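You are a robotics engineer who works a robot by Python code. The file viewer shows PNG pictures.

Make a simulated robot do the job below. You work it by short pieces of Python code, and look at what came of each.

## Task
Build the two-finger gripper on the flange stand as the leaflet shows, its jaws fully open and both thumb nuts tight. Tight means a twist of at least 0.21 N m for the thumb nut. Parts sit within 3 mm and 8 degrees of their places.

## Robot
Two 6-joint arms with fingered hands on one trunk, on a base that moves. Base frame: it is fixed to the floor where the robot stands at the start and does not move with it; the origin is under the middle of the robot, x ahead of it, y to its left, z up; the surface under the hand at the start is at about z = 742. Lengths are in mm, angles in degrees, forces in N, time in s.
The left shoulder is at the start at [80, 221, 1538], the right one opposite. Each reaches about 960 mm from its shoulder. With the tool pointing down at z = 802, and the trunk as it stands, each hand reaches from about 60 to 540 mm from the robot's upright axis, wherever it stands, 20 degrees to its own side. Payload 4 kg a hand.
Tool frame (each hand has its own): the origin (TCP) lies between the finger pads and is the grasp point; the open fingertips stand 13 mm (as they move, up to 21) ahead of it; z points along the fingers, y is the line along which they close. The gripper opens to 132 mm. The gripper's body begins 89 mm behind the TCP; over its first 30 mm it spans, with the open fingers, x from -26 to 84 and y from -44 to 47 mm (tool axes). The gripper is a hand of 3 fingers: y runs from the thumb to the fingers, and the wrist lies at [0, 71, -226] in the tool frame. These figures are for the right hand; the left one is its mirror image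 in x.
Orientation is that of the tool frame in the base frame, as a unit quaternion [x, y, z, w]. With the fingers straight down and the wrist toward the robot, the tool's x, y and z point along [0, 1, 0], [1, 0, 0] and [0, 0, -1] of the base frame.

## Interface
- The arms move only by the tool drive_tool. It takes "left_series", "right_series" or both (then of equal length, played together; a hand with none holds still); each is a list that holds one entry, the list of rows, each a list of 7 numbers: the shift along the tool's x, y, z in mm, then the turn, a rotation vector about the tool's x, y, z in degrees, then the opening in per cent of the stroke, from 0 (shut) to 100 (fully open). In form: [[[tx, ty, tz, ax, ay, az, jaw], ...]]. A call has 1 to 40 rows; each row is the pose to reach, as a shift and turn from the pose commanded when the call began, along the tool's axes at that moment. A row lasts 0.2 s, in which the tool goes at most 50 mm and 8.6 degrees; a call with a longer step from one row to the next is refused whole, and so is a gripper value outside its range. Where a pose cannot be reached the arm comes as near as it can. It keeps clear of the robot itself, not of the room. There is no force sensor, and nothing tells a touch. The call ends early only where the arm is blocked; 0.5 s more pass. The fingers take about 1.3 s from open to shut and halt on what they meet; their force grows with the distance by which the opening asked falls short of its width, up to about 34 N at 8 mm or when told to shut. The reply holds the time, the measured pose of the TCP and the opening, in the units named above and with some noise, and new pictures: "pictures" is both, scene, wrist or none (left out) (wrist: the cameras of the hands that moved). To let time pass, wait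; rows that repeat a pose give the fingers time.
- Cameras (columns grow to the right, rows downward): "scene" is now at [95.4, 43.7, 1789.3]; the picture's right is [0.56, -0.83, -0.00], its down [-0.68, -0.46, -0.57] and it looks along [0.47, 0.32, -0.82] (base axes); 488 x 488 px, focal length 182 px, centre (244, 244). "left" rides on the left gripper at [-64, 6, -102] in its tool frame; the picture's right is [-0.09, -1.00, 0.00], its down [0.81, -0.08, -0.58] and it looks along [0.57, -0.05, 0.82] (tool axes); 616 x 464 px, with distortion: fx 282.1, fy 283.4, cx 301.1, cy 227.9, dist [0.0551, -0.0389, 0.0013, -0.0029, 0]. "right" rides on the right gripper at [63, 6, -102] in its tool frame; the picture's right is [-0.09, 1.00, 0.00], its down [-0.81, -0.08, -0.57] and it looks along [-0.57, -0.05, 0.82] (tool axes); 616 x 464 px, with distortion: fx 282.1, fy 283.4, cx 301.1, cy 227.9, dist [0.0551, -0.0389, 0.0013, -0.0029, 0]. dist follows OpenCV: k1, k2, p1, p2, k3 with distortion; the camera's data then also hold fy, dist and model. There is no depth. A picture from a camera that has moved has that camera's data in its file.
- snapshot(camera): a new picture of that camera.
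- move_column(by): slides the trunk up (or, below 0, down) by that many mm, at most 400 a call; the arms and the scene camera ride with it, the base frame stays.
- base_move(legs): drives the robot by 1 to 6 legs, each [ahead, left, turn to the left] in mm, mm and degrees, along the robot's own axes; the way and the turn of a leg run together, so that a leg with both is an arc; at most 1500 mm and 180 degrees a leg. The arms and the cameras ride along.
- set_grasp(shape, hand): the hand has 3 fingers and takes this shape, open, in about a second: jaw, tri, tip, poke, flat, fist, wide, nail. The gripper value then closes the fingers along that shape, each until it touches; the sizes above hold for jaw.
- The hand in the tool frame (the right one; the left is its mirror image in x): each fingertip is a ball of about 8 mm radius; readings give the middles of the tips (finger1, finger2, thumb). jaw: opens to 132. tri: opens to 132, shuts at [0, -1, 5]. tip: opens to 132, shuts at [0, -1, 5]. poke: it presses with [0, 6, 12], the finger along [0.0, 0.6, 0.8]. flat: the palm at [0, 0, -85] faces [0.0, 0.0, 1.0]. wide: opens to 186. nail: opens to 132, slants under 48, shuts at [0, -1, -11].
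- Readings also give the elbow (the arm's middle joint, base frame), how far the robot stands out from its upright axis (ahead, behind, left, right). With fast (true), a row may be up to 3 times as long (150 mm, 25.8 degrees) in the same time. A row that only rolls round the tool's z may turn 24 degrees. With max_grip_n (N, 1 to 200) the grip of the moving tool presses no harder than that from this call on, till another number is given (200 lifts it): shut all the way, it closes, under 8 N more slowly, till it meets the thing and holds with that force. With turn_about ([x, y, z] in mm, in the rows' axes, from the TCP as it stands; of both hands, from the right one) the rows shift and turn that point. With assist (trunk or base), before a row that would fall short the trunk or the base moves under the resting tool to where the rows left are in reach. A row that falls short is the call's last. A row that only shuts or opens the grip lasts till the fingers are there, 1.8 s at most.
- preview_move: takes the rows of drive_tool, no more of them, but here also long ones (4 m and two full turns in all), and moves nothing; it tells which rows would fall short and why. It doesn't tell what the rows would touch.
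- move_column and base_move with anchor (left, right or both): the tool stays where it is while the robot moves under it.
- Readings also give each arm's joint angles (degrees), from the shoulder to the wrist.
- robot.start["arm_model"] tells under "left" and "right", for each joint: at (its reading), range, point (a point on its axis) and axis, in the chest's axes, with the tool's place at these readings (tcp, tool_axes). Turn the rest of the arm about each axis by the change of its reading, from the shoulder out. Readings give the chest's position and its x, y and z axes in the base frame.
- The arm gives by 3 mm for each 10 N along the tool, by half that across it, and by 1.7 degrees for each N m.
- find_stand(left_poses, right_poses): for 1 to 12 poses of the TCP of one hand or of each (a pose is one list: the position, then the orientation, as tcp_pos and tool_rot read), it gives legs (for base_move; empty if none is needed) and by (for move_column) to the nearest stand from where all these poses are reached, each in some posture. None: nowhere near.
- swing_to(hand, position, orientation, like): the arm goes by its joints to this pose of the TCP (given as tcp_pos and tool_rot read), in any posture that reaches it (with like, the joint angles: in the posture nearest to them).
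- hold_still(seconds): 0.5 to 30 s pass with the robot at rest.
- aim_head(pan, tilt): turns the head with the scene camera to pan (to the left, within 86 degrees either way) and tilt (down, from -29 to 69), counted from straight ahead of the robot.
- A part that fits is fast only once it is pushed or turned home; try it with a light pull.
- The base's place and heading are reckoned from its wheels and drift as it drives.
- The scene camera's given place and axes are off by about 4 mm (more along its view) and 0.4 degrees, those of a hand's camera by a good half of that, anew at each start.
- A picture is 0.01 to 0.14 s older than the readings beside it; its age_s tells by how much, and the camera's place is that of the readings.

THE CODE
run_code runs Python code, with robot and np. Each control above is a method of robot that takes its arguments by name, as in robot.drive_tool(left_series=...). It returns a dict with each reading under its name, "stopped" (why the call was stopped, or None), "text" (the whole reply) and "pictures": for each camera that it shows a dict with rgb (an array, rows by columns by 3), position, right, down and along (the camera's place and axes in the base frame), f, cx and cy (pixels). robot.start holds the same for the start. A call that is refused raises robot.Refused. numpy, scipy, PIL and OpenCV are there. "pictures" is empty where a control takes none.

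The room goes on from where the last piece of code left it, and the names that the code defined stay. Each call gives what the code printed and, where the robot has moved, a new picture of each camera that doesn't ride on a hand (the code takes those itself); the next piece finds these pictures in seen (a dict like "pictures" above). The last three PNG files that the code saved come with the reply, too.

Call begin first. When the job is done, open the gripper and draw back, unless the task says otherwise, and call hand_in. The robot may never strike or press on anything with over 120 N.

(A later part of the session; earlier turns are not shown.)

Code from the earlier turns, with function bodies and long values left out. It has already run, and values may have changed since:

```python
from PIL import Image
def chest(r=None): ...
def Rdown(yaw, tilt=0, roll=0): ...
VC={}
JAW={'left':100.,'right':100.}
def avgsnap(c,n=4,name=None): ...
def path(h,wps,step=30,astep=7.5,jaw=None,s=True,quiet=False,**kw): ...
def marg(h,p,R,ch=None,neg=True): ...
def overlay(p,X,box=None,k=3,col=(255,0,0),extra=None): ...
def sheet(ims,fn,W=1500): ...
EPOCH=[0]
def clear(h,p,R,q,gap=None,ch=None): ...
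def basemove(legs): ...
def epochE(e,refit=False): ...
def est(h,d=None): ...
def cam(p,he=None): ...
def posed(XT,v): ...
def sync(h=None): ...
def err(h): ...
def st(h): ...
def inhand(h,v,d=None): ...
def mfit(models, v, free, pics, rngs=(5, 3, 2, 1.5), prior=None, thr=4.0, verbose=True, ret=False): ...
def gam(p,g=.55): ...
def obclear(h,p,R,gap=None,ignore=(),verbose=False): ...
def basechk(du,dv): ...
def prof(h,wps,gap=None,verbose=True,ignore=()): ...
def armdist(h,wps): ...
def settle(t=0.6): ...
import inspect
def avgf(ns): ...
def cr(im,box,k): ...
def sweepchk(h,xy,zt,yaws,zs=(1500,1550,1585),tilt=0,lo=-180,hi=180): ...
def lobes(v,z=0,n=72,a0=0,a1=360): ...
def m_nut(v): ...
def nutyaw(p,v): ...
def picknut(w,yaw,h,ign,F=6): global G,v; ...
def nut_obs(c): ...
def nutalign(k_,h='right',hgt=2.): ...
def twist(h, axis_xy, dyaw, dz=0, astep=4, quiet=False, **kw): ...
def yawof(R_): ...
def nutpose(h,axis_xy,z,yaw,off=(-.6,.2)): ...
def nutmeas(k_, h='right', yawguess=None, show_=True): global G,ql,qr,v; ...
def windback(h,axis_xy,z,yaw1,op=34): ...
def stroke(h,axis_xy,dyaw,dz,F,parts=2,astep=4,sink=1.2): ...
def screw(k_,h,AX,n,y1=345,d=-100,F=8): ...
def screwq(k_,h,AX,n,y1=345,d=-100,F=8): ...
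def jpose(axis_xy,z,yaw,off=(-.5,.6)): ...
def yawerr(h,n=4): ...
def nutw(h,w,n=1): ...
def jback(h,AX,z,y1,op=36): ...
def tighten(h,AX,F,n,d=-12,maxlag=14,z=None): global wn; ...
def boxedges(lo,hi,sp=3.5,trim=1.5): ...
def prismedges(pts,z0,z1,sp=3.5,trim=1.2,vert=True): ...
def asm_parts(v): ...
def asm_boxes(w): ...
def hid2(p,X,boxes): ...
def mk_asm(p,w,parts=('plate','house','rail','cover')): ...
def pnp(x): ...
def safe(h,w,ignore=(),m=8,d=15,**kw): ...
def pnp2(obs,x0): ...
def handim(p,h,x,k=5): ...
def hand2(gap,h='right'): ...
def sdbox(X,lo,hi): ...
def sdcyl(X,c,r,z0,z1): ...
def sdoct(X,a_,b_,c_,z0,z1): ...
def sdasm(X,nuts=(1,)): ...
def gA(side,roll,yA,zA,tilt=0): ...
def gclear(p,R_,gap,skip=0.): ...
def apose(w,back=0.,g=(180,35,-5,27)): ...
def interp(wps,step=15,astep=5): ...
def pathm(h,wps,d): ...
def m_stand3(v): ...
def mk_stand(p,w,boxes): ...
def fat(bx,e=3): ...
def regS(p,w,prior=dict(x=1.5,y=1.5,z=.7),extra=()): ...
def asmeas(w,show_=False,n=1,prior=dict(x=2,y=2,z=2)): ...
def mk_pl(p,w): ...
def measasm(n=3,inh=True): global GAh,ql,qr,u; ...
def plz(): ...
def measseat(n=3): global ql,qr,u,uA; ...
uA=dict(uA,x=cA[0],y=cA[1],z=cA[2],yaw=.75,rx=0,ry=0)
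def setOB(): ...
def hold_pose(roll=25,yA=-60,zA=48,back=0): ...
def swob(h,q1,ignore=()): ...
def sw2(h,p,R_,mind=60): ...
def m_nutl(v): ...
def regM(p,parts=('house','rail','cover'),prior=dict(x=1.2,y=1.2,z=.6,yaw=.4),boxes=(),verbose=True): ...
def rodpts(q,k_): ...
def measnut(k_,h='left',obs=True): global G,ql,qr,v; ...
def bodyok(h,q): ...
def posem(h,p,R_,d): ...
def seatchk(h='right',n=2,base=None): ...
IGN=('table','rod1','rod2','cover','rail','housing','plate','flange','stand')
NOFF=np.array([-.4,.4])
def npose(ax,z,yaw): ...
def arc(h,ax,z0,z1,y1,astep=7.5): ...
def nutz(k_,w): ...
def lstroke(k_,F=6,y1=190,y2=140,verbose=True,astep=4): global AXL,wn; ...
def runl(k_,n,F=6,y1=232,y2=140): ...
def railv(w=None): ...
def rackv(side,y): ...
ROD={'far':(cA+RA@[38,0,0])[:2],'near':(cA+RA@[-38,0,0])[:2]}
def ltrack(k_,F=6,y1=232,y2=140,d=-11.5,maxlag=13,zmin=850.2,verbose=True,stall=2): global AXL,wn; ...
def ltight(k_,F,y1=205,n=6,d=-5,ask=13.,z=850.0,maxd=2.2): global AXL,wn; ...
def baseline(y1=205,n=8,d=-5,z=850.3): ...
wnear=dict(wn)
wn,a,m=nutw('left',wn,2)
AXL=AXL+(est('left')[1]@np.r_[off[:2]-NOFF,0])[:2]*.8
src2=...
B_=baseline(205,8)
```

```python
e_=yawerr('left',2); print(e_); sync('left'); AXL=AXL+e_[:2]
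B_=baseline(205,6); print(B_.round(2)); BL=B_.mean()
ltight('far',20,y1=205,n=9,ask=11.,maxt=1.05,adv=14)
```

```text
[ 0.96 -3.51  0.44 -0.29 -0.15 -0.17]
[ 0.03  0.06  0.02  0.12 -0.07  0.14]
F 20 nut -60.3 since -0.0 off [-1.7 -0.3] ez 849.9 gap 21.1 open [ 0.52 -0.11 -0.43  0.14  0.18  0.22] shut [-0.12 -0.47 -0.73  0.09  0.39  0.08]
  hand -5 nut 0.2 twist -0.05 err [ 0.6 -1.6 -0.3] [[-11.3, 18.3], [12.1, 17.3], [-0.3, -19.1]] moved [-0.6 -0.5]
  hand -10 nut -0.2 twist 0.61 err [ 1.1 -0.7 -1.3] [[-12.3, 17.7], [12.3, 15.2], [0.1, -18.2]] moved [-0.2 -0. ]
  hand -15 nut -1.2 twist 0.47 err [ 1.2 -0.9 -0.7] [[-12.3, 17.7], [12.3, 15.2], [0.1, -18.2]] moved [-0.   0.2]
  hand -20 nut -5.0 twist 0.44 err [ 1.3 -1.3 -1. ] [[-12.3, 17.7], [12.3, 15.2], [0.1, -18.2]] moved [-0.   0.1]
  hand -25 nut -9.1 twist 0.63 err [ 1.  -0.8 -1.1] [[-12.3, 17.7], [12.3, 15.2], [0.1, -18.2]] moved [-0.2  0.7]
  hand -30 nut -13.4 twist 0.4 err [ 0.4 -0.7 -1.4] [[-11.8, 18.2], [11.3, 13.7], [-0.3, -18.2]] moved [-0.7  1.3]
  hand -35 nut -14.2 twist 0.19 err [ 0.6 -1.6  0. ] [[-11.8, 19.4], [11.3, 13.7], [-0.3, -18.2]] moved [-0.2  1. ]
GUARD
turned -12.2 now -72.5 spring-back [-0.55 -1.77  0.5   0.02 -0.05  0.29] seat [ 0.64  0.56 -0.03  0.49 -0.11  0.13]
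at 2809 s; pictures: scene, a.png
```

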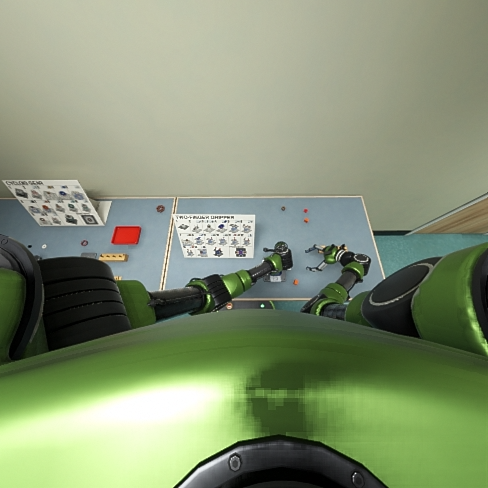

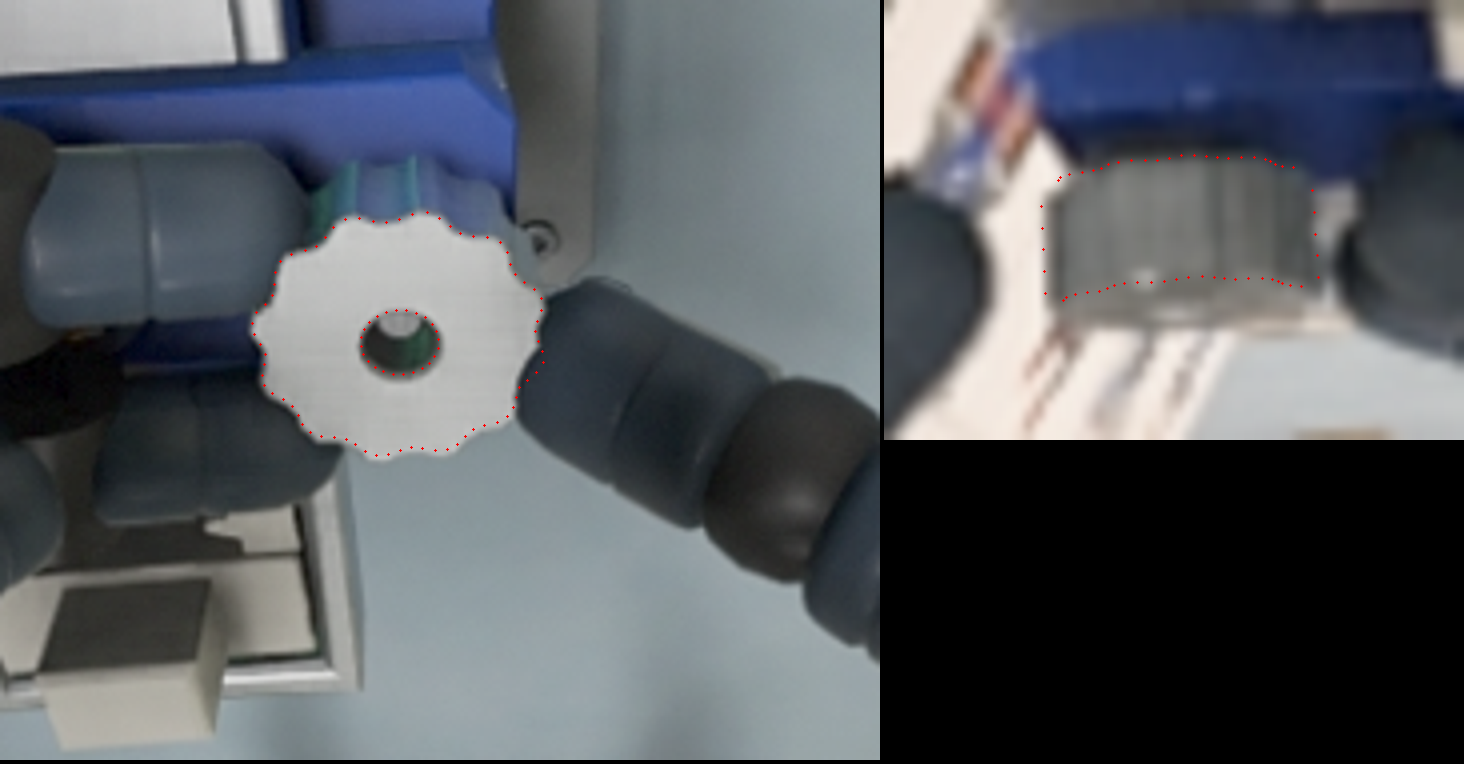

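```python
import inspect
st('left'); print(AXL, VC['left'][0], yawof(VC['left'][1]), JAW)
arc('left',AXL,850.6,851,180); path('left',[npose(AXL,862,180),npose(AXL,890,180)],s=False,step=6)
settle(.5)
print(seatchk('right'))
```

```text
left p [759.68  10.54 849.31] err [ 1.13  0.12 -0.5 ] [ 0.28  0.07 -0.06] gap 34.3 q [ -59   14    0   57  -41  -49 -110]
[758.03  10.92] [758.54  10.42 849.81] 170.0 {'left': 25.757575757575758, 'right': 56.81818181818181}
left p [759.27  11.13 889.6 ] err [ 0.65  0.61 -0.4 ] [0.26 0.29 0.1 ] gap 34.3 q [ -60   13    0   66  -40  -62 -106]
[ 0.68  0.49  0.04  0.4  -0.06  0.07]
at 2812 s; pictures: scene
```

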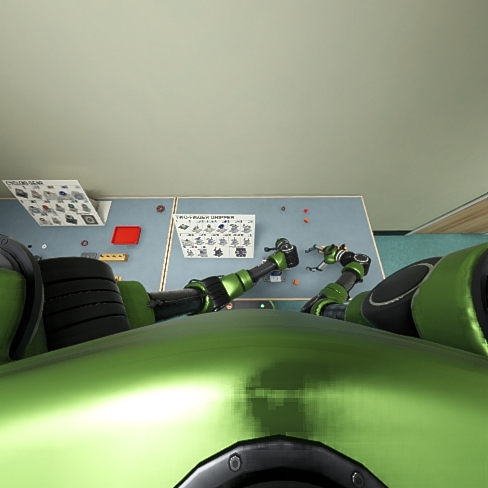

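```python
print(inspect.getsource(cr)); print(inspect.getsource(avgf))
a=avgf([66,67,68,69]); b=avgf([85,86,87,88]); c_=avgf([97,98,99,100])
print(type(a))
def toim(a): 
    return a if isinstance(a,Image.Image) else Image.fromarray((a['rgb'] if isinstance(a,dict) else a).astype(np.uint8))
sheet([toim(x).resize((924,696),Image.BICUBIC) for x in (a,b)],'a.png',1900)
toim(c_).resize((1232,928),Image.BICUBIC).save('b.png')
pr_=cam(avgsnap('right',3)); pl_=cam(avgsnap('left',3))
sheet([Image.fromarray(gam(x,.7)['rgb']).resize((924,696),Image.BICUBIC) for x in (pl_,pr_)],'c.png',1900)
```

```text
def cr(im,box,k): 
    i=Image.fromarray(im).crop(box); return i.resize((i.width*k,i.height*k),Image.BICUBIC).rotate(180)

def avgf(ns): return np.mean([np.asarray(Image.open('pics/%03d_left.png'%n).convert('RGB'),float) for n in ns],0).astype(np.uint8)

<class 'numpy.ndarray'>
at 2812 s; pictures: a.png, b.png, c.png
```

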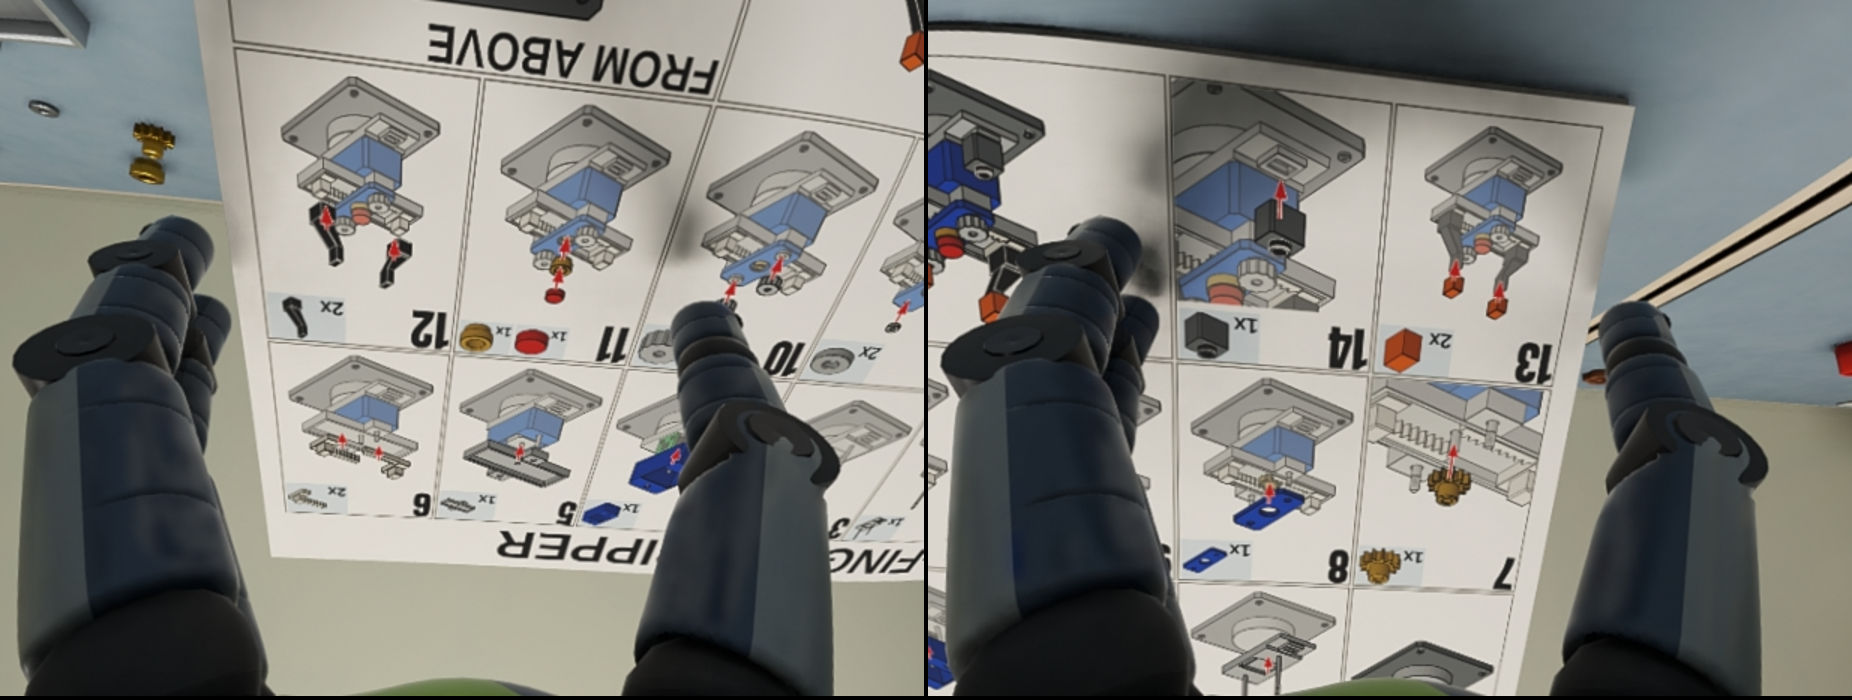

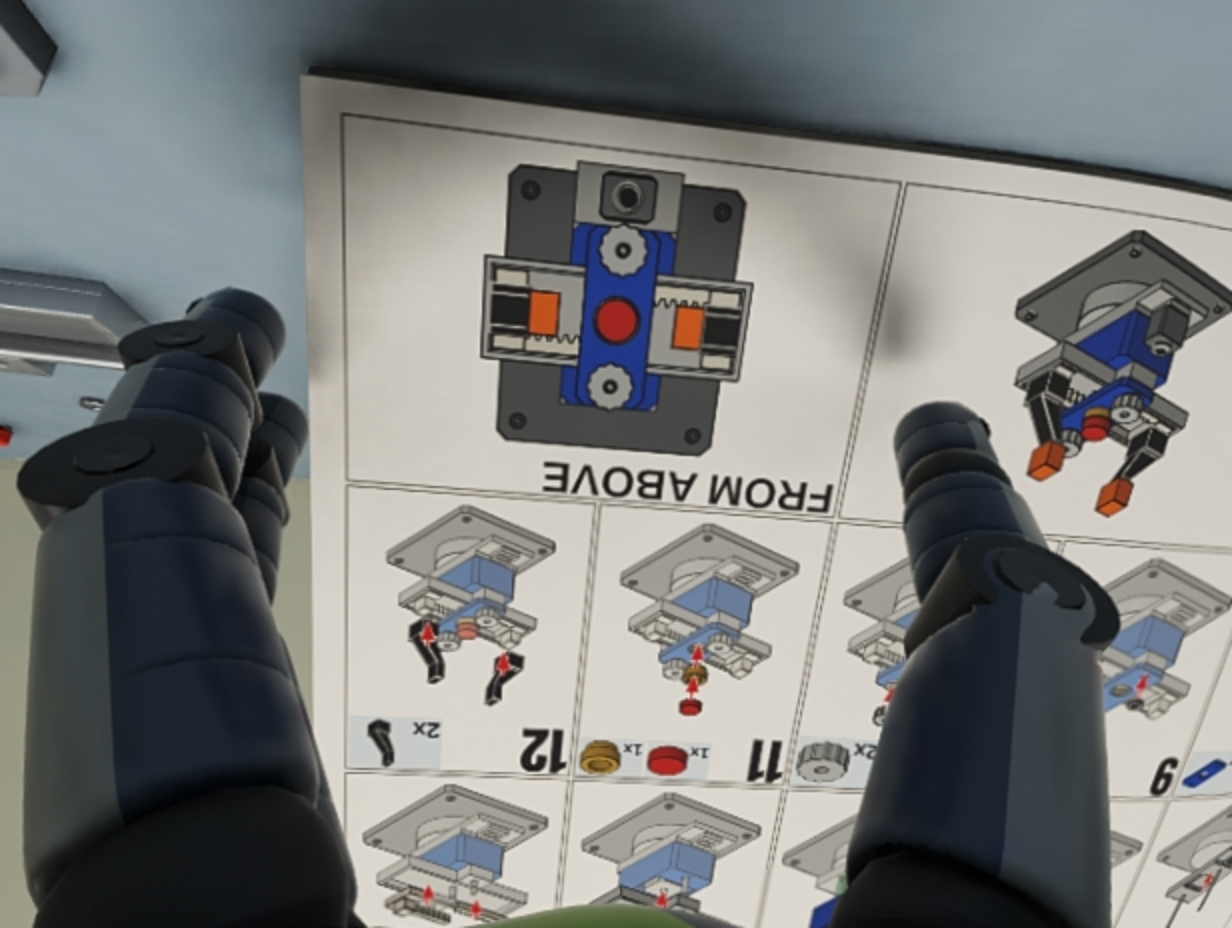

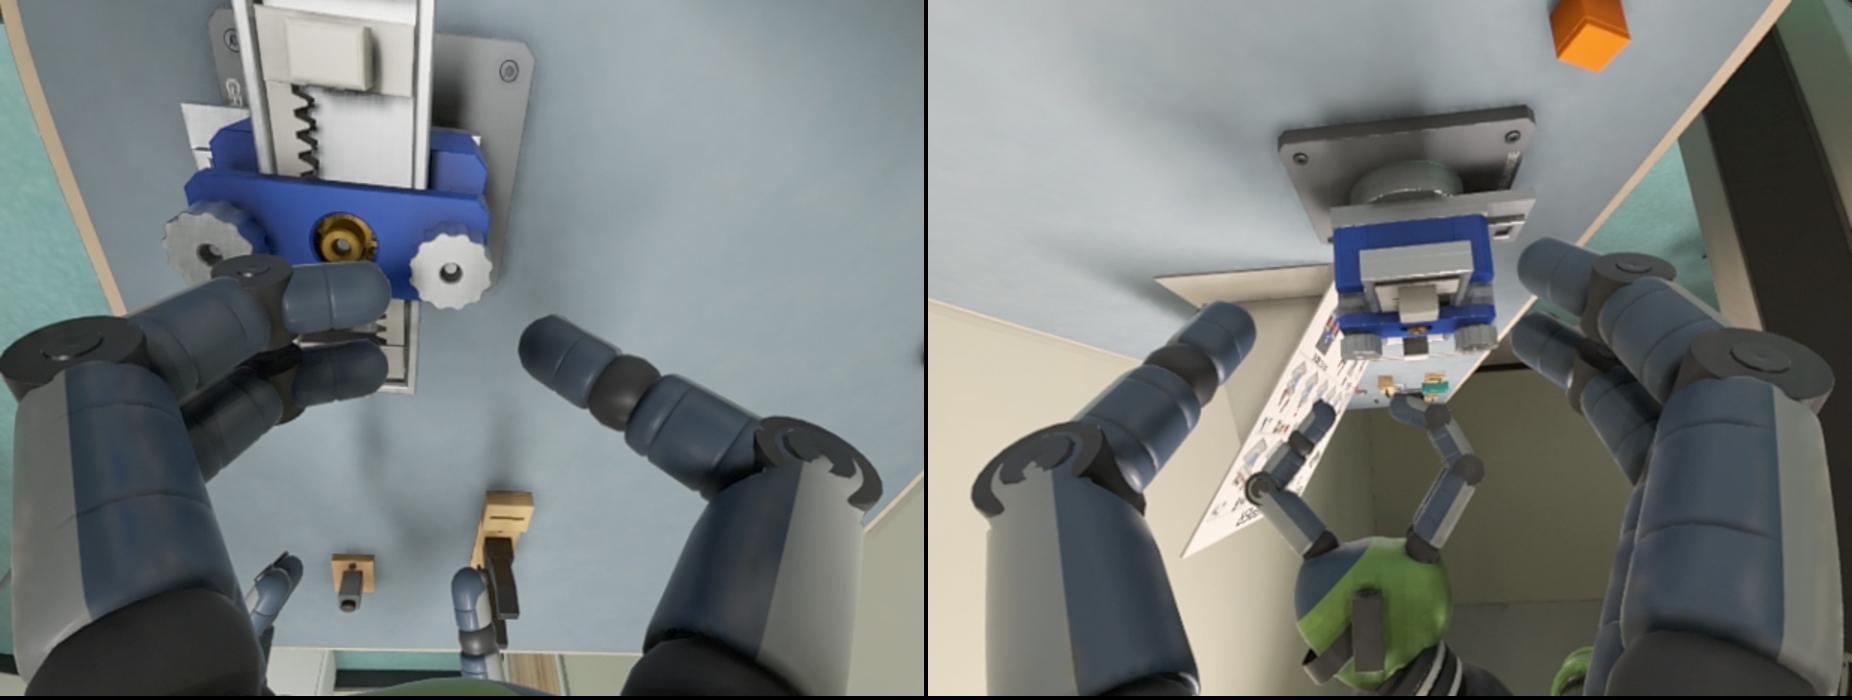

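```python
sheet([cr(a,(310,50,470,245),5),cr(a,(160,40,325,240),5)],'a.png',1900)
sheet([cr(b,(290,60,460,255),5),cr(b,(155,45,310,245),5)],'b.png',1900)
sheet([cr(c_,(230,70,390,240),5),cr(c_,(490,105,616,270),5)],'c.png',1900)
```

```text
at 2812 s; pictures: a.png, b.png, c.png
```

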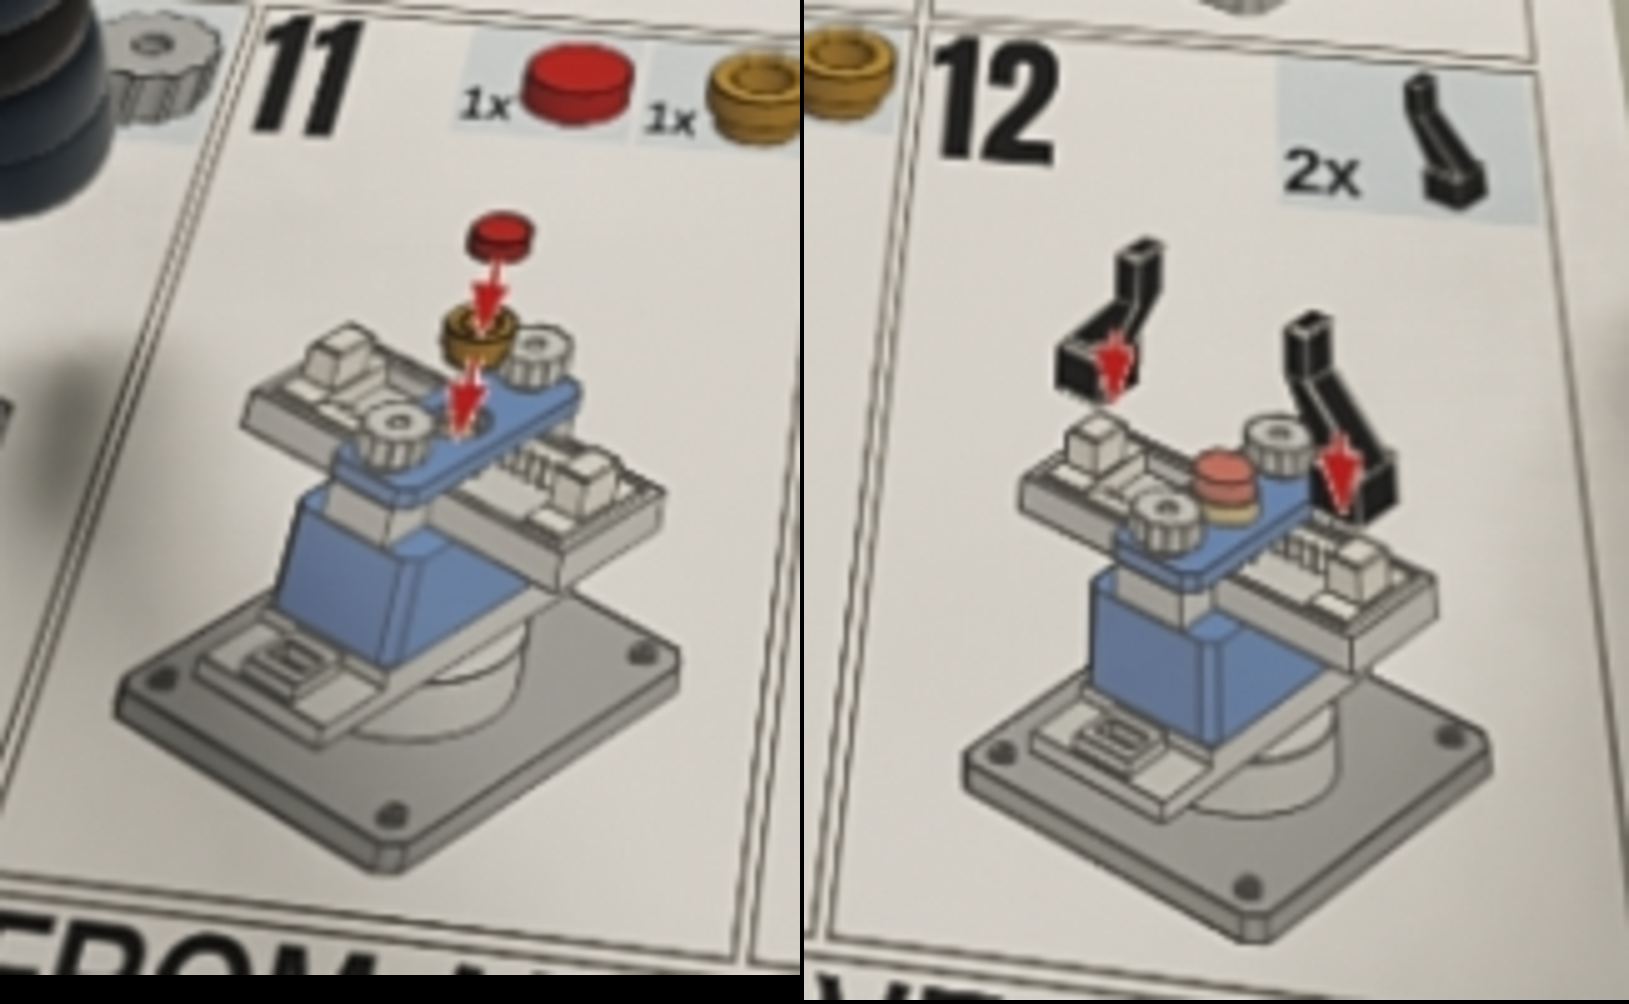

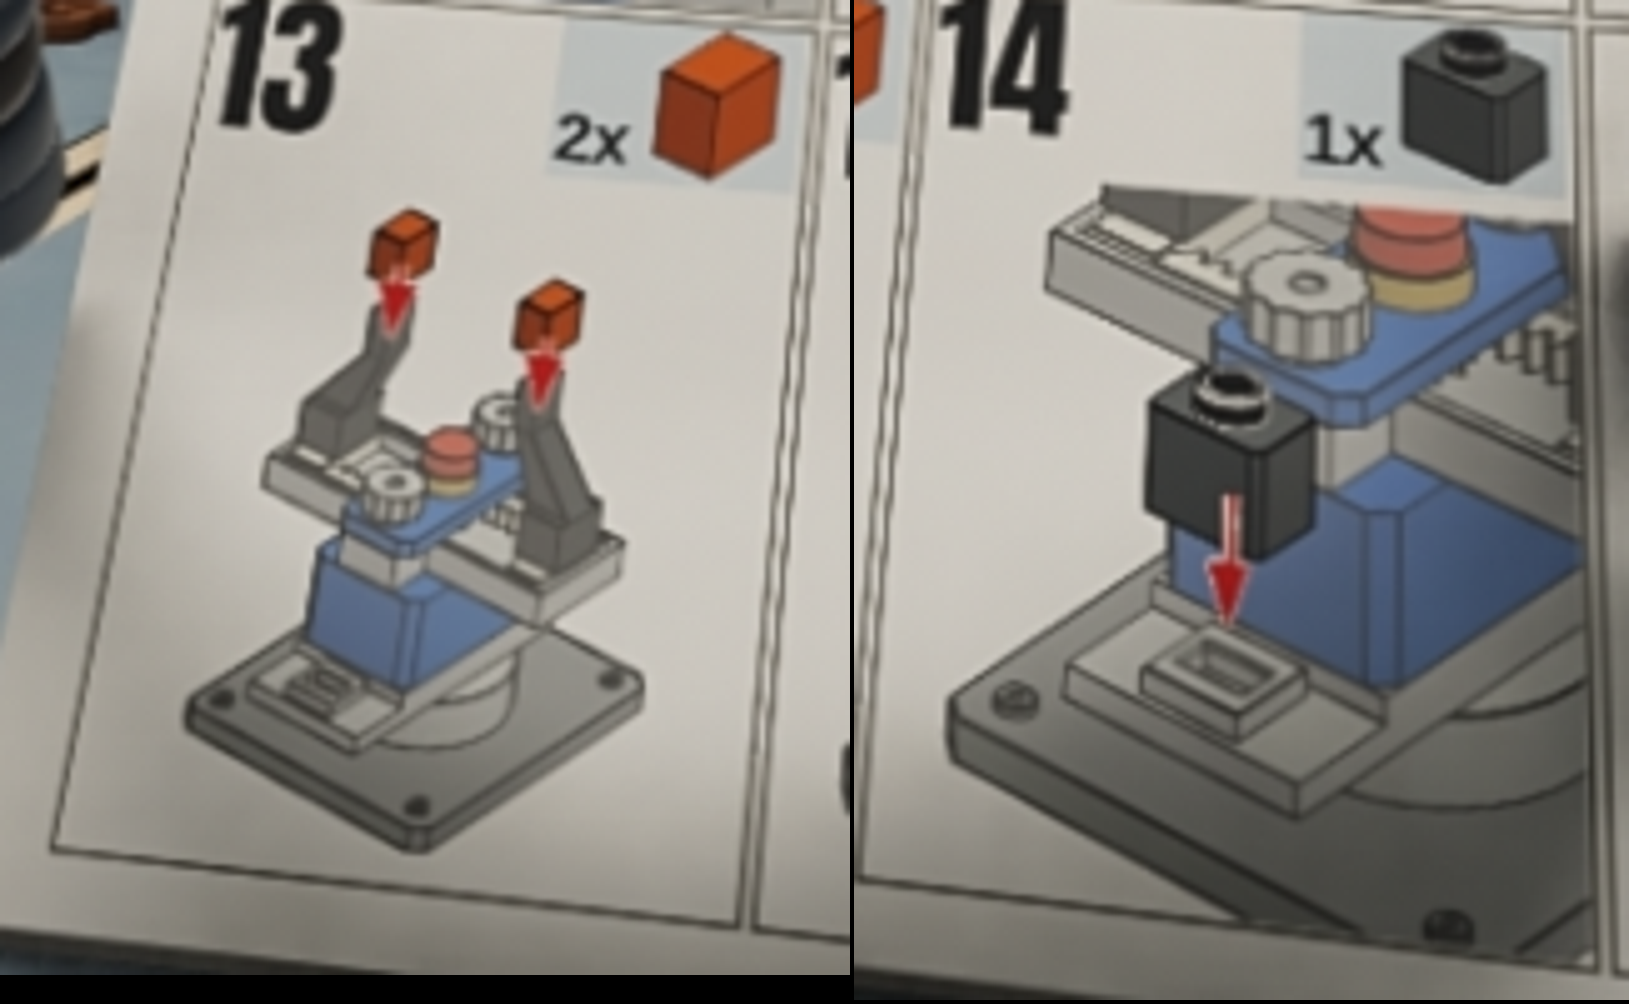

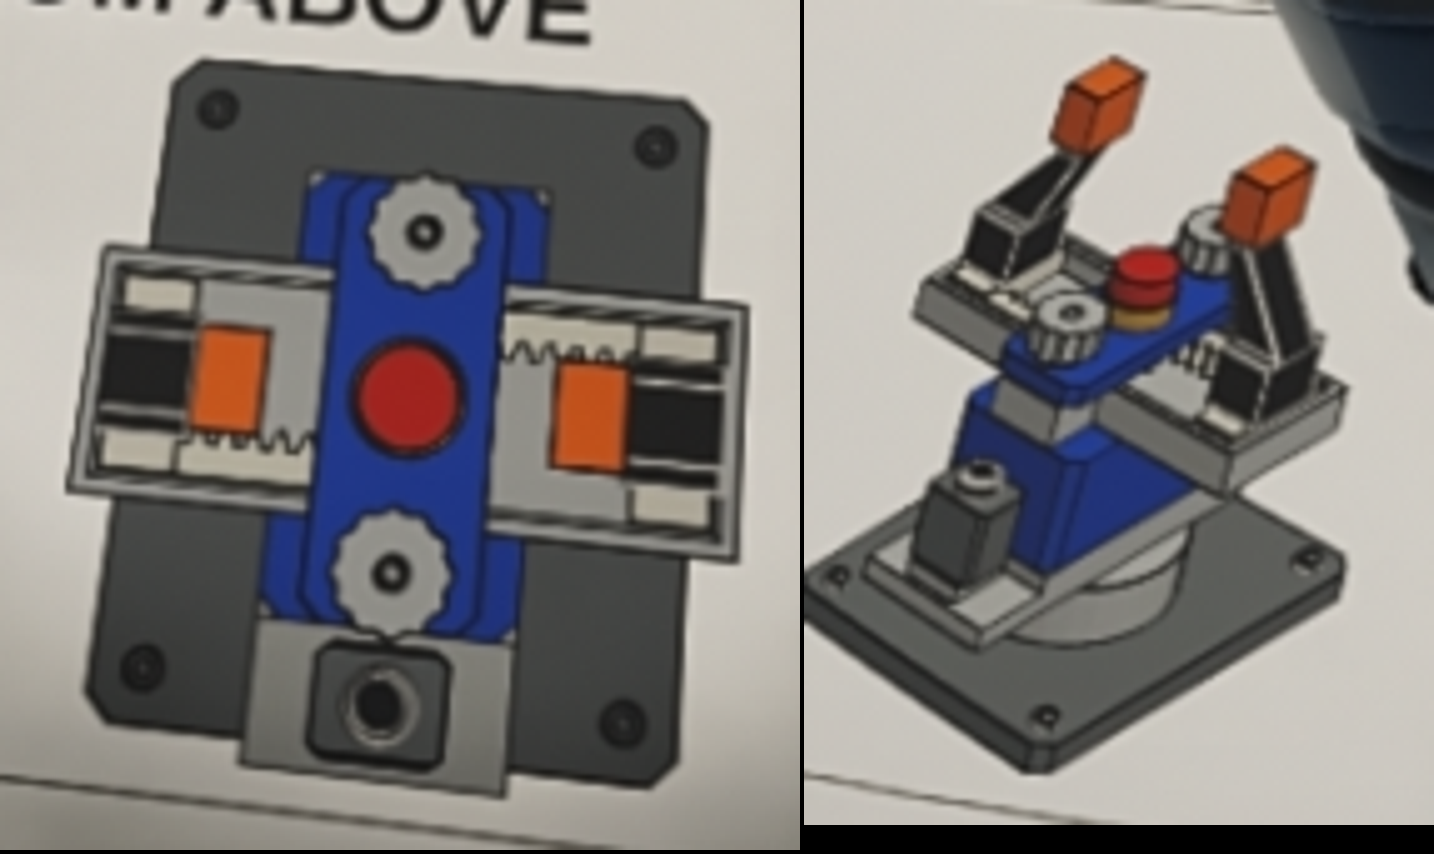

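```python
cp0=chest()[0]; print(cp0)
def bestyaw(h,p,d,yaws=range(0,360,15),tilt=1):
    o=[(posem(h,np.array(p,float),Rdown(y,tilt),np.array(d,float))[0],y) for y in yaws]
    return [(y,round(m)) for m,y in o if m>5]
for bu,bv in [(418,26),(460,26),(500,26),(500,100),(540,100),(540,177)]:
    for z in (1350,1400,1450):
        d=np.array([bu,bv,z])-cp0
        print((bu,bv,z),'bush',bestyaw('right',(1133,-70,742),d,range(120,300,30)),'up',bestyaw('right',(1133,-70,800),d,range(120,300,30)))
    d=np.array([bu,bv,1578])-cp0
    print('   place',bestyaw('right',(720,12,852),d))
```

```text
[ 380.11  174.7  1578.2 ]
(418, 26, 1350) bush [(150, 30), (180, 12), (210, 24), (240, 23)] up [(120, 30), (150, 47), (180, 8), (210, 19), (240, 46), (270, 19)]
(418, 26, 1400) bush [] up [(150, 34), (180, 11), (210, 23), (240, 28)]
(418, 26, 1450) bush [] up [(180, 16), (210, 15)]
   place [(0, 6), (90, 8), (105, 13), (120, 21), (135, 29), (150, 38), (165, 49), (180, 45), (195, 34), (210, 21), (240, 27), (255, 37), (270, 48), (285, 46), (300, 35), (315, 26), (330, 18), (345, 12)]
(460, 26, 1350) bush [(120, 34), (150, 48), (180, 11), (210, 20), (240, 48), (270, 29)] up [(120, 33), (150, 45), (180, 8), (210, 16), (240, 45), (270, 30)]
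(460, 26, 1400) bush [(150, 34), (180, 15), (210, 26), (240, 30)] up [(120, 37), (150, 49), (180, 11), (210, 19), (240, 50), (270, 33)]
(460, 26, 1450) bush [] up [(150, 37), (180, 14), (210, 24), (240, 34)]
   place [(0, 8), (90, 5), (105, 10), (120, 17), (135, 25), (150, 34), (165, 43), (180, 45), (195, 38), (210, 27), (240, 19), (255, 33), (270, 44), (285, 49), (300, 39), (315, 29), (330, 21), (345, 13)]
(500, 26, 1350) bush [(120, 36), (150, 50), (180, 11), (210, 18), (240, 50), (270, 34)] up [(120, 28), (150, 44), (180, 9), (210, 14), (240, 42), (270, 26)]
(500, 26, 1400) bush [(120, 35), (150, 44), (180, 14), (210, 22), (240, 47), (270, 32)] up [(120, 35), (150, 49), (180, 11), (210, 17), (240, 49), (270, 33)]
(500, 26, 1450) bush [(150, 31), (180, 20), (210, 21), (240, 28)] up [(120, 39), (150, 46), (180, 14), (210, 21), (240, 48), (270, 36)]
   place [(0, 10), (105, 8), (120, 13), (135, 21), (150, 29), (165, 34), (180, 35), (195, 38), (210, 32), (225, 19), (255, 27), (270, 39), (285, 44), (300, 43), (315, 33), (330, 24), (345, 16)]
(500, 100, 1350) bush [(120, 39), (150, 41), (210, 27), (240, 45), (270, 29)] up [(120, 31), (150, 36), (210, 23), (240, 37), (270, 21)]
(500, 100, 1400) bush [(120, 46), (150, 41), (210, 32), (240, 51), (270, 34)] up [(120, 38), (150, 40), (210, 27), (240, 44), (270, 28)]
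(500, 100, 1450) bush [(120, 17), (150, 32), (210, 26), (240, 30)] up [(120, 46), (150, 43), (210, 31), (240, 52), (270, 36)]
   place [(0, 6), (90, 7), (105, 12), (120, 18), (135, 26), (150, 35), (165, 38), (180, 36), (195, 33), (210, 21), (240, 24), (255, 34), (270, 37), (285, 39), (300, 33), (315, 24), (330, 17), (345, 10)]
(540, 100, 1350) bush [(120, 36), (150, 40), (210, 26), (240, 42), (270, 25)] up [(120, 28), (150, 35), (210, 22), (240, 35), (270, 17)]
(540, 100, 1400) bush [(120, 43), (150, 45), (210, 30), (240, 50), (270, 32)] up [(120, 35), (150, 39), (210, 26), (240, 41), (270, 24)]
(540, 100, 1450) bush [(120, 43), (150, 36), (210, 30), (240, 47), (270, 32)] up [(120, 42), (150, 44), (210, 30), (240, 48), (270, 31)]
   place [(0, 9), (105, 9), (120, 14), (135, 21), (150, 29), (165, 29), (180, 29), (195, 32), (210, 29), (225, 16), (240, 16), (255, 29), (270, 32), (285, 34), (300, 37), (315, 29), (330, 21), (345, 14)]
(540, 177, 1350) bush [(120, 41), (150, 30), (210, 37), (240, 37), (270, 20)] up [(120, 33), (150, 26), (210, 32), (240, 30), (270, 13)]
(540, 177, 1400) bush [(120, 48), (150, 35), (210, 42), (240, 44), (270, 28)] up [(120, 39), (150, 29), (210, 36), (240, 36), (270, 19)]
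(540, 177, 1450) bush [(120, 48), (150, 32), (210, 35), (240, 46), (270, 26)] up [(120, 46), (150, 34), (210, 41), (240, 43), (270, 27)]
   place [(75, 8), (90, 12), (105, 17), (120, 23), (135, 30), (150, 29), (165, 27), (180, 25), (195, 23), (225, 23), (315, 16), (330, 11), (345, 7)]
at 2812 s; pictures: none, as the robot has not moved
```

```python
wfar=dict(wn); dA=AXL-ROD['far']; AXL=ROD['near']+dA; print(dA)
W_=[npose(AXL,885,180),npose(AXL,852,180),npose(AXL,852,205),npose(AXL,852,160)]; vc_=VC['left']; print(prof('left',W_,ignore=IGN),armdist('left',W_)); VC['left']=vc_
path('left',[npose(AXL,888,180),npose(AXL,872,180)],s=False,step=10,quiet=True); settle(.5)
a_=cam(avgsnap('left',2)); wn=dict(wnear,x=ROD['near'][0],y=ROD['near'][1],z=864.2); y0_=wn['yaw']; wn,a_,m=nutw('left',wn,2); wn['z']=864.2; off=inhand('left',wn)[0]; print(wn,wn['yaw']-y0_,off,err('left'))
AXL=AXL+(est('left')[1]@np.r_[off[:2]-NOFF,0])[:2]*.8
z_,im2=nutz('near',wn); print(z_); sheet([overlay(gam(a_,.7),posed(m(wn),wn)[0],k=4,box=(200,100,420,330)),im2],'a.png',1900)
```

```text
[ 0.13 -1.05]
margin 37.1 leaflet 122 obst 32 j6 50 q [ -67.    5.    0.   68.  -38.  -50. -114.]
122.4903733401622 37.54873014551393
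{'x': 682.1486753449019, 'y': 12.018520169258018, 'z': 864.2, 'yaw': -1450.2614585039828, 'rx': 0, 'ry': 0, 'hr': 3.633952536854045, 'r': 13.256753321477019, 'a': 0.5528709480498571, 'H': 11.9} 1.2664989097656871 [-0.08  0.62  7.41] (array([ 0.05,  1.52, -0.38]), array([0.26, 0.3 , 0.07]))
864.2718590913288
at 2816 s; pictures: scene, a.png
```

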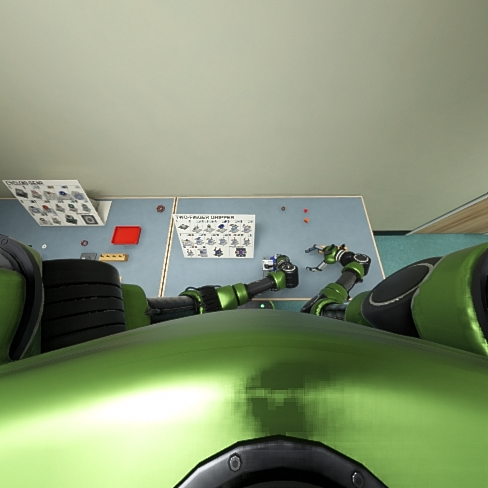

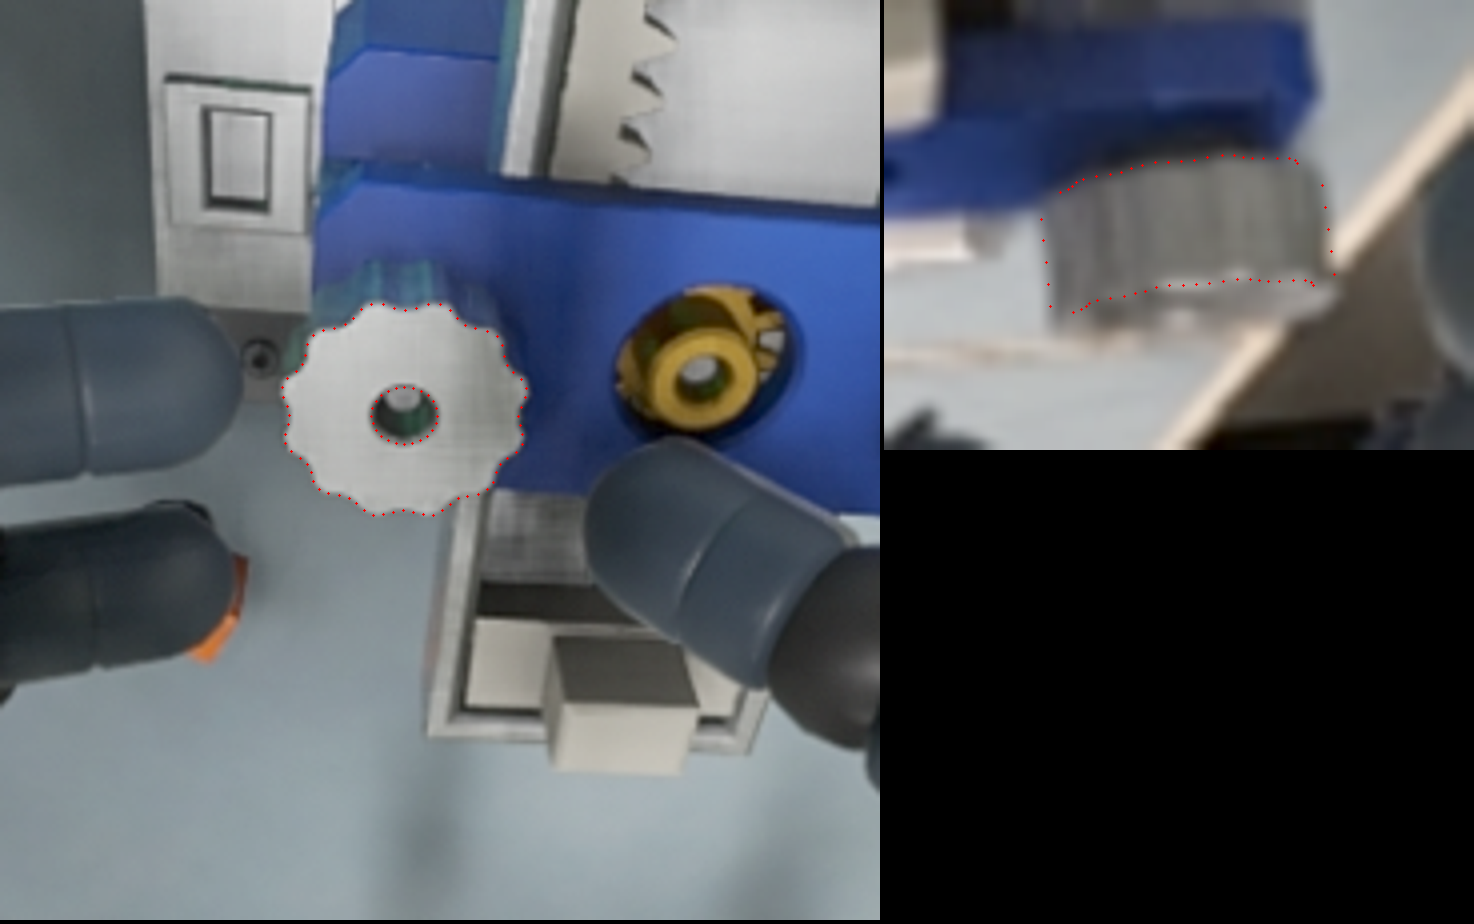

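```python
for z_ in (862,855,851.5):
    path('left',[npose(AXL,z_,180)],s=False,step=3,quiet=True); settle(.5); e,_=err('left'); assert np.linalg.norm(e)<3.2,e
e_=yawerr('left',2); print(e_); sync('left'); AXL=AXL+e_[:2]
B_=baseline(200,8); print(B_.round(2)); BL=B_.mean()
ltight('near',20,y1=200,n=8,ask=11.,maxt=1.05,adv=10)
```

```text
[ 0.66  0.42 -0.11  0.18  0.29  0.06]
[ 0.08 -0.01 -0.15  0.03 -0.05  0.17 -0.09  0.01]
F 20 nut -1450.3 since -0.0 off [-1.8  0.5] ez 850.1 gap 22.4 open [ 0.99 -1.28  0.12 -0.14 -0.13 -0.2 ] shut [ 1.28 -0.28 -0.61 -0.2   0.19 -0.11]
  hand -5 nut -1.3 twist 0.11 err [ 1.2 -1.6  0.8] [[-12.8, 18.9], [12.1, 16.9], [0.2, -17.8]] moved [-0.3 -0.1]
  hand -10 nut -1.9 twist 0.44 err [ 0.8 -2.5  0.7] [[-12.8, 18.9], [11.9, 15.9], [0.2, -17.8]] moved [-0.6 -0.2]
  hand -15 nut -1.8 twist 0.29 err [ 0.5 -2.3 -0. ] [[-12.8, 18.9], [11.9, 15.9], [0.2, -17.8]] moved [-0.9  0.8]
  hand -20 nut -1.9 twist 0.73 err [ 1.3 -3.   0.3] [[-12.8, 18.9], [13.2, 15.1], [-0.2, -17.6]] moved [-0.   0.8]
  hand -25 nut -1.8 twist 0.09 err [ 1.  -2.   0.1] [[-12.5, 19.8], [12.0, 14.2], [-0.3, -16.9]] moved [-0.3  2.8]
GUARD
turned -1.5 now -1451.8 spring-back [ 0.1  -1.06  0.07 -0.02  0.01  0.22] seat [ 0.12  0.62 -0.2  -0.45  0.06  0.17]
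at 2840 s; pictures: scene, a.png
```

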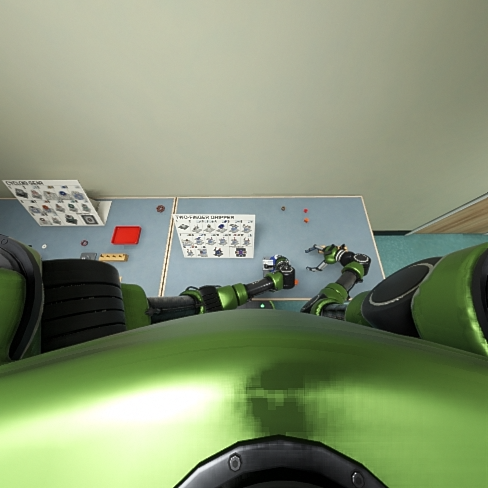

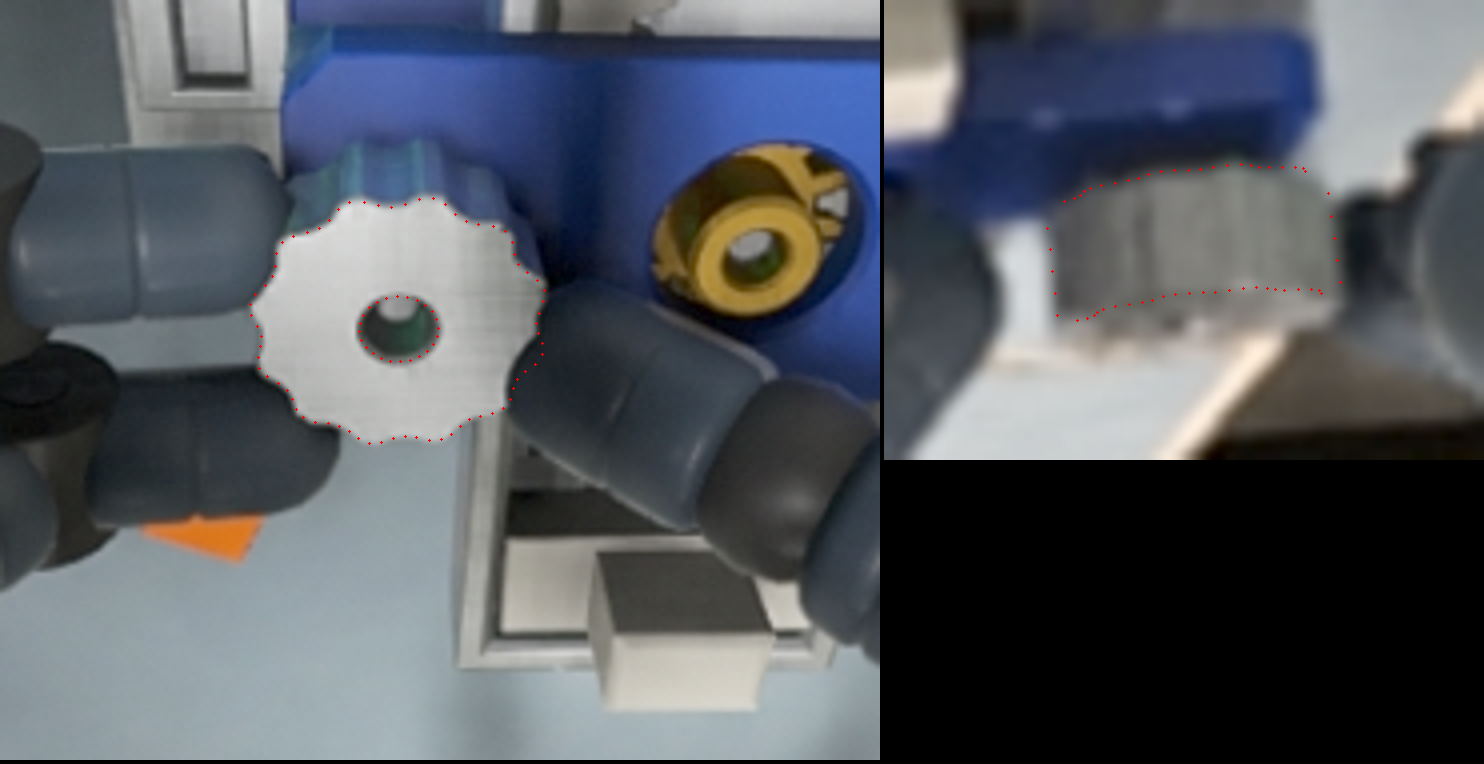

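```python
arc('left',AXL,850.6,851,180); path('left',[npose(AXL,862,180),npose(AXL,890,180)],s=False,step=6,quiet=True); settle(.5)
print(seatchk('right'))
# candidate parking for the left hand: relative to the chest
cp0=chest()[0]
D=np.array([500,50,1420])-cp0; print(D)
for pL in [(600,300,1080),(560,300,1100),(620,250,1100),(560,330,1120)]:
    pL=np.array(pL,float); R_=Rdown(180,1); mg,q=marg('left',pL,R_)
    if q is None: print(pL,'none'); continue
    cp,cR=chest()
    print(pL,round(mg),q.round(),'after',pL+D,round(clear('left',pL+D,R_,q,ch=(cp+D,cR))),obclear('left',pL+D,R_))
```

```text
[ 0.2   0.56 -0.29 -0.39 -0.12  0.19]
[ 119.86 -126.04 -159.8 ]
[ 600.  300. 1080.] 4 [ -54.  -43.    0.  143.  -33.  -76. -125.] after [719.86 173.96 920.2 ] 104 (np.float64(92.30386505465327), 'pegL')
[ 560.  300. 1100.] -1 [ -73.  -46.    0.  148.  -39.  -88. -110.] after [679.86 173.96 940.2 ] 149 (np.float64(114.03751798516437), 'pegL')
[ 620.  250. 1100.] 5 [ -58.  -32.    0.  142.  -34.  -86. -127.] after [739.86 123.96 940.2 ] 97 (np.float64(74.57660387749027), 'pegL')
[ 560.  330. 1120.] -5 [ -66.  -52.    0.  152.  -37.  -82. -115.] after [679.86 203.96 960.2 ] 159 (np.float64(149.3170118848657), 'pegL')
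at 2843 s; pictures: scene
```

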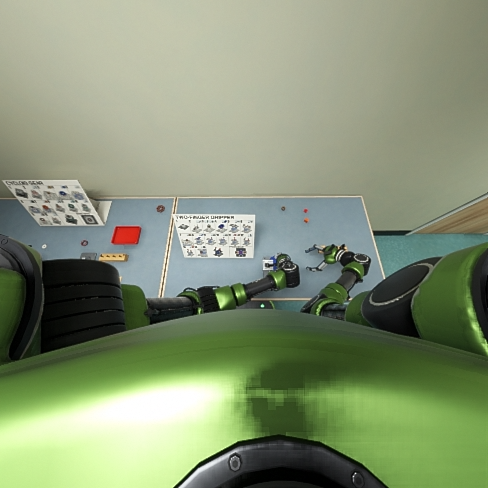

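```python
safe('left',[(np.array([640,120,935.]),Rdown(180,1))])
safe('right',[(est('right')[0]+[0,0,40],est('right')[1])])
du,dv=460-chest()[0][0],30-chest()[0][1]; print(du,dv,basechk(du,dv))
assert min(basechk(du,dv))>30
basemove([[du,dv,0]]); epochE(EPOCH[0],True); print(chest()[0]); st('left'); st('right')
```

```text
margin 38.5 leaflet 158 obst 15 j6 69 q [ -68.  -13.    0.  101.  -39.  -75. -106.]
armdist 45
left p [639.82 118.38 936.48] err [-0.18 -1.62  1.48] [-0.25 -0.13 -0.08] gap 34.1 q [ -69  -12    0  102  -39  -76 -105]
margin 32.0 leaflet 269 obst 88 j6 80 q [ 51.  -6.   0.  84.  56. -83. 135.]
armdist 75
right p [ 735.36 -150.3   929.87] err [-0.2  -1.19 -1.  ] [-0.05  0.1  -0.12] gap 74.3 q [ 51  -6   0  85  56 -84 135]
81.32856660387796 -146.25568226223612 [np.float64(51.18543570684871), np.float64(100.84500856925237)]
base None [457.79  29.2    0.  ] 28.2
epoch 31 3 [ 459.2    27.71 1579.26]
[ 460.49   25.95 1579.2 ]
left p [721.43 -30.07 936.76] err [0. 0. 0.] [ 0. -0. -0.] gap 34.1 q [ -69  -12    0  102  -39  -76 -106]
right p [ 817.34 -297.95  930.79] err [0. 0. 0.] [ 0. -0.  0.] gap 74.3 q [ 51  -6   0  85  56 -84 135]
at 2848 s; pictures: scene
```

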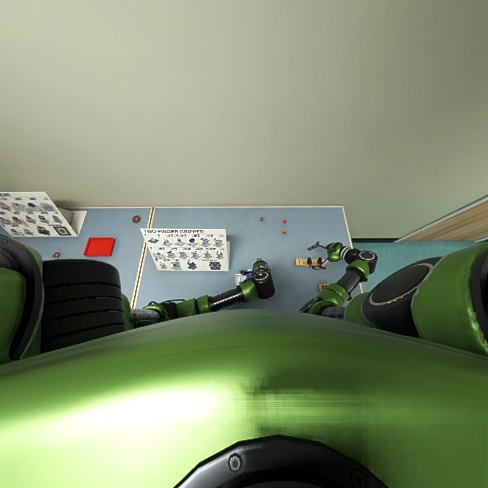

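```python
safe('left',[(np.array([715,50,915.]),Rdown(180,1))]); settle(.5)
p=cam(avgsnap('left',3))
w=mfit([mk_asm(p,uA)],uA,['x','y','z','yaw'],[p],rngs=(10,7,5,3,2,1.5),prior=dict(z=1),thr=3)
w=mfit([mk_asm(p,w)],w,['x','y','z','yaw'],[p],rngs=(3,2,1.5),prior=dict(z=1),thr=3)
overlay(gam(p,.7),posed(mk_asm(p,w)(w),w)[0],k=3).save('a.png')
```

```text
margin 39.5 leaflet 126 obst 33 j6 66 q [ -62.  -23.    0.  106.  -39.  -66. -107.]
armdist 87
left p [714.31  48.95 915.95] err [-0.69 -1.05  0.95] [-0.12 -0.09  0.  ] gap 34.1 q [ -64  -23    0  106  -40  -67 -106]
{'x': 720.5, 'y': 10.58, 'z': 784.61, 'yaw': -0.65} [(335, 0.38, 0.67)]
{'x': 720.49, 'y': 10.61, 'z': 784.7, 'yaw': -0.66} [(338, 0.38, 0.67)]
at 2850 s; pictures: scene, a.png
```

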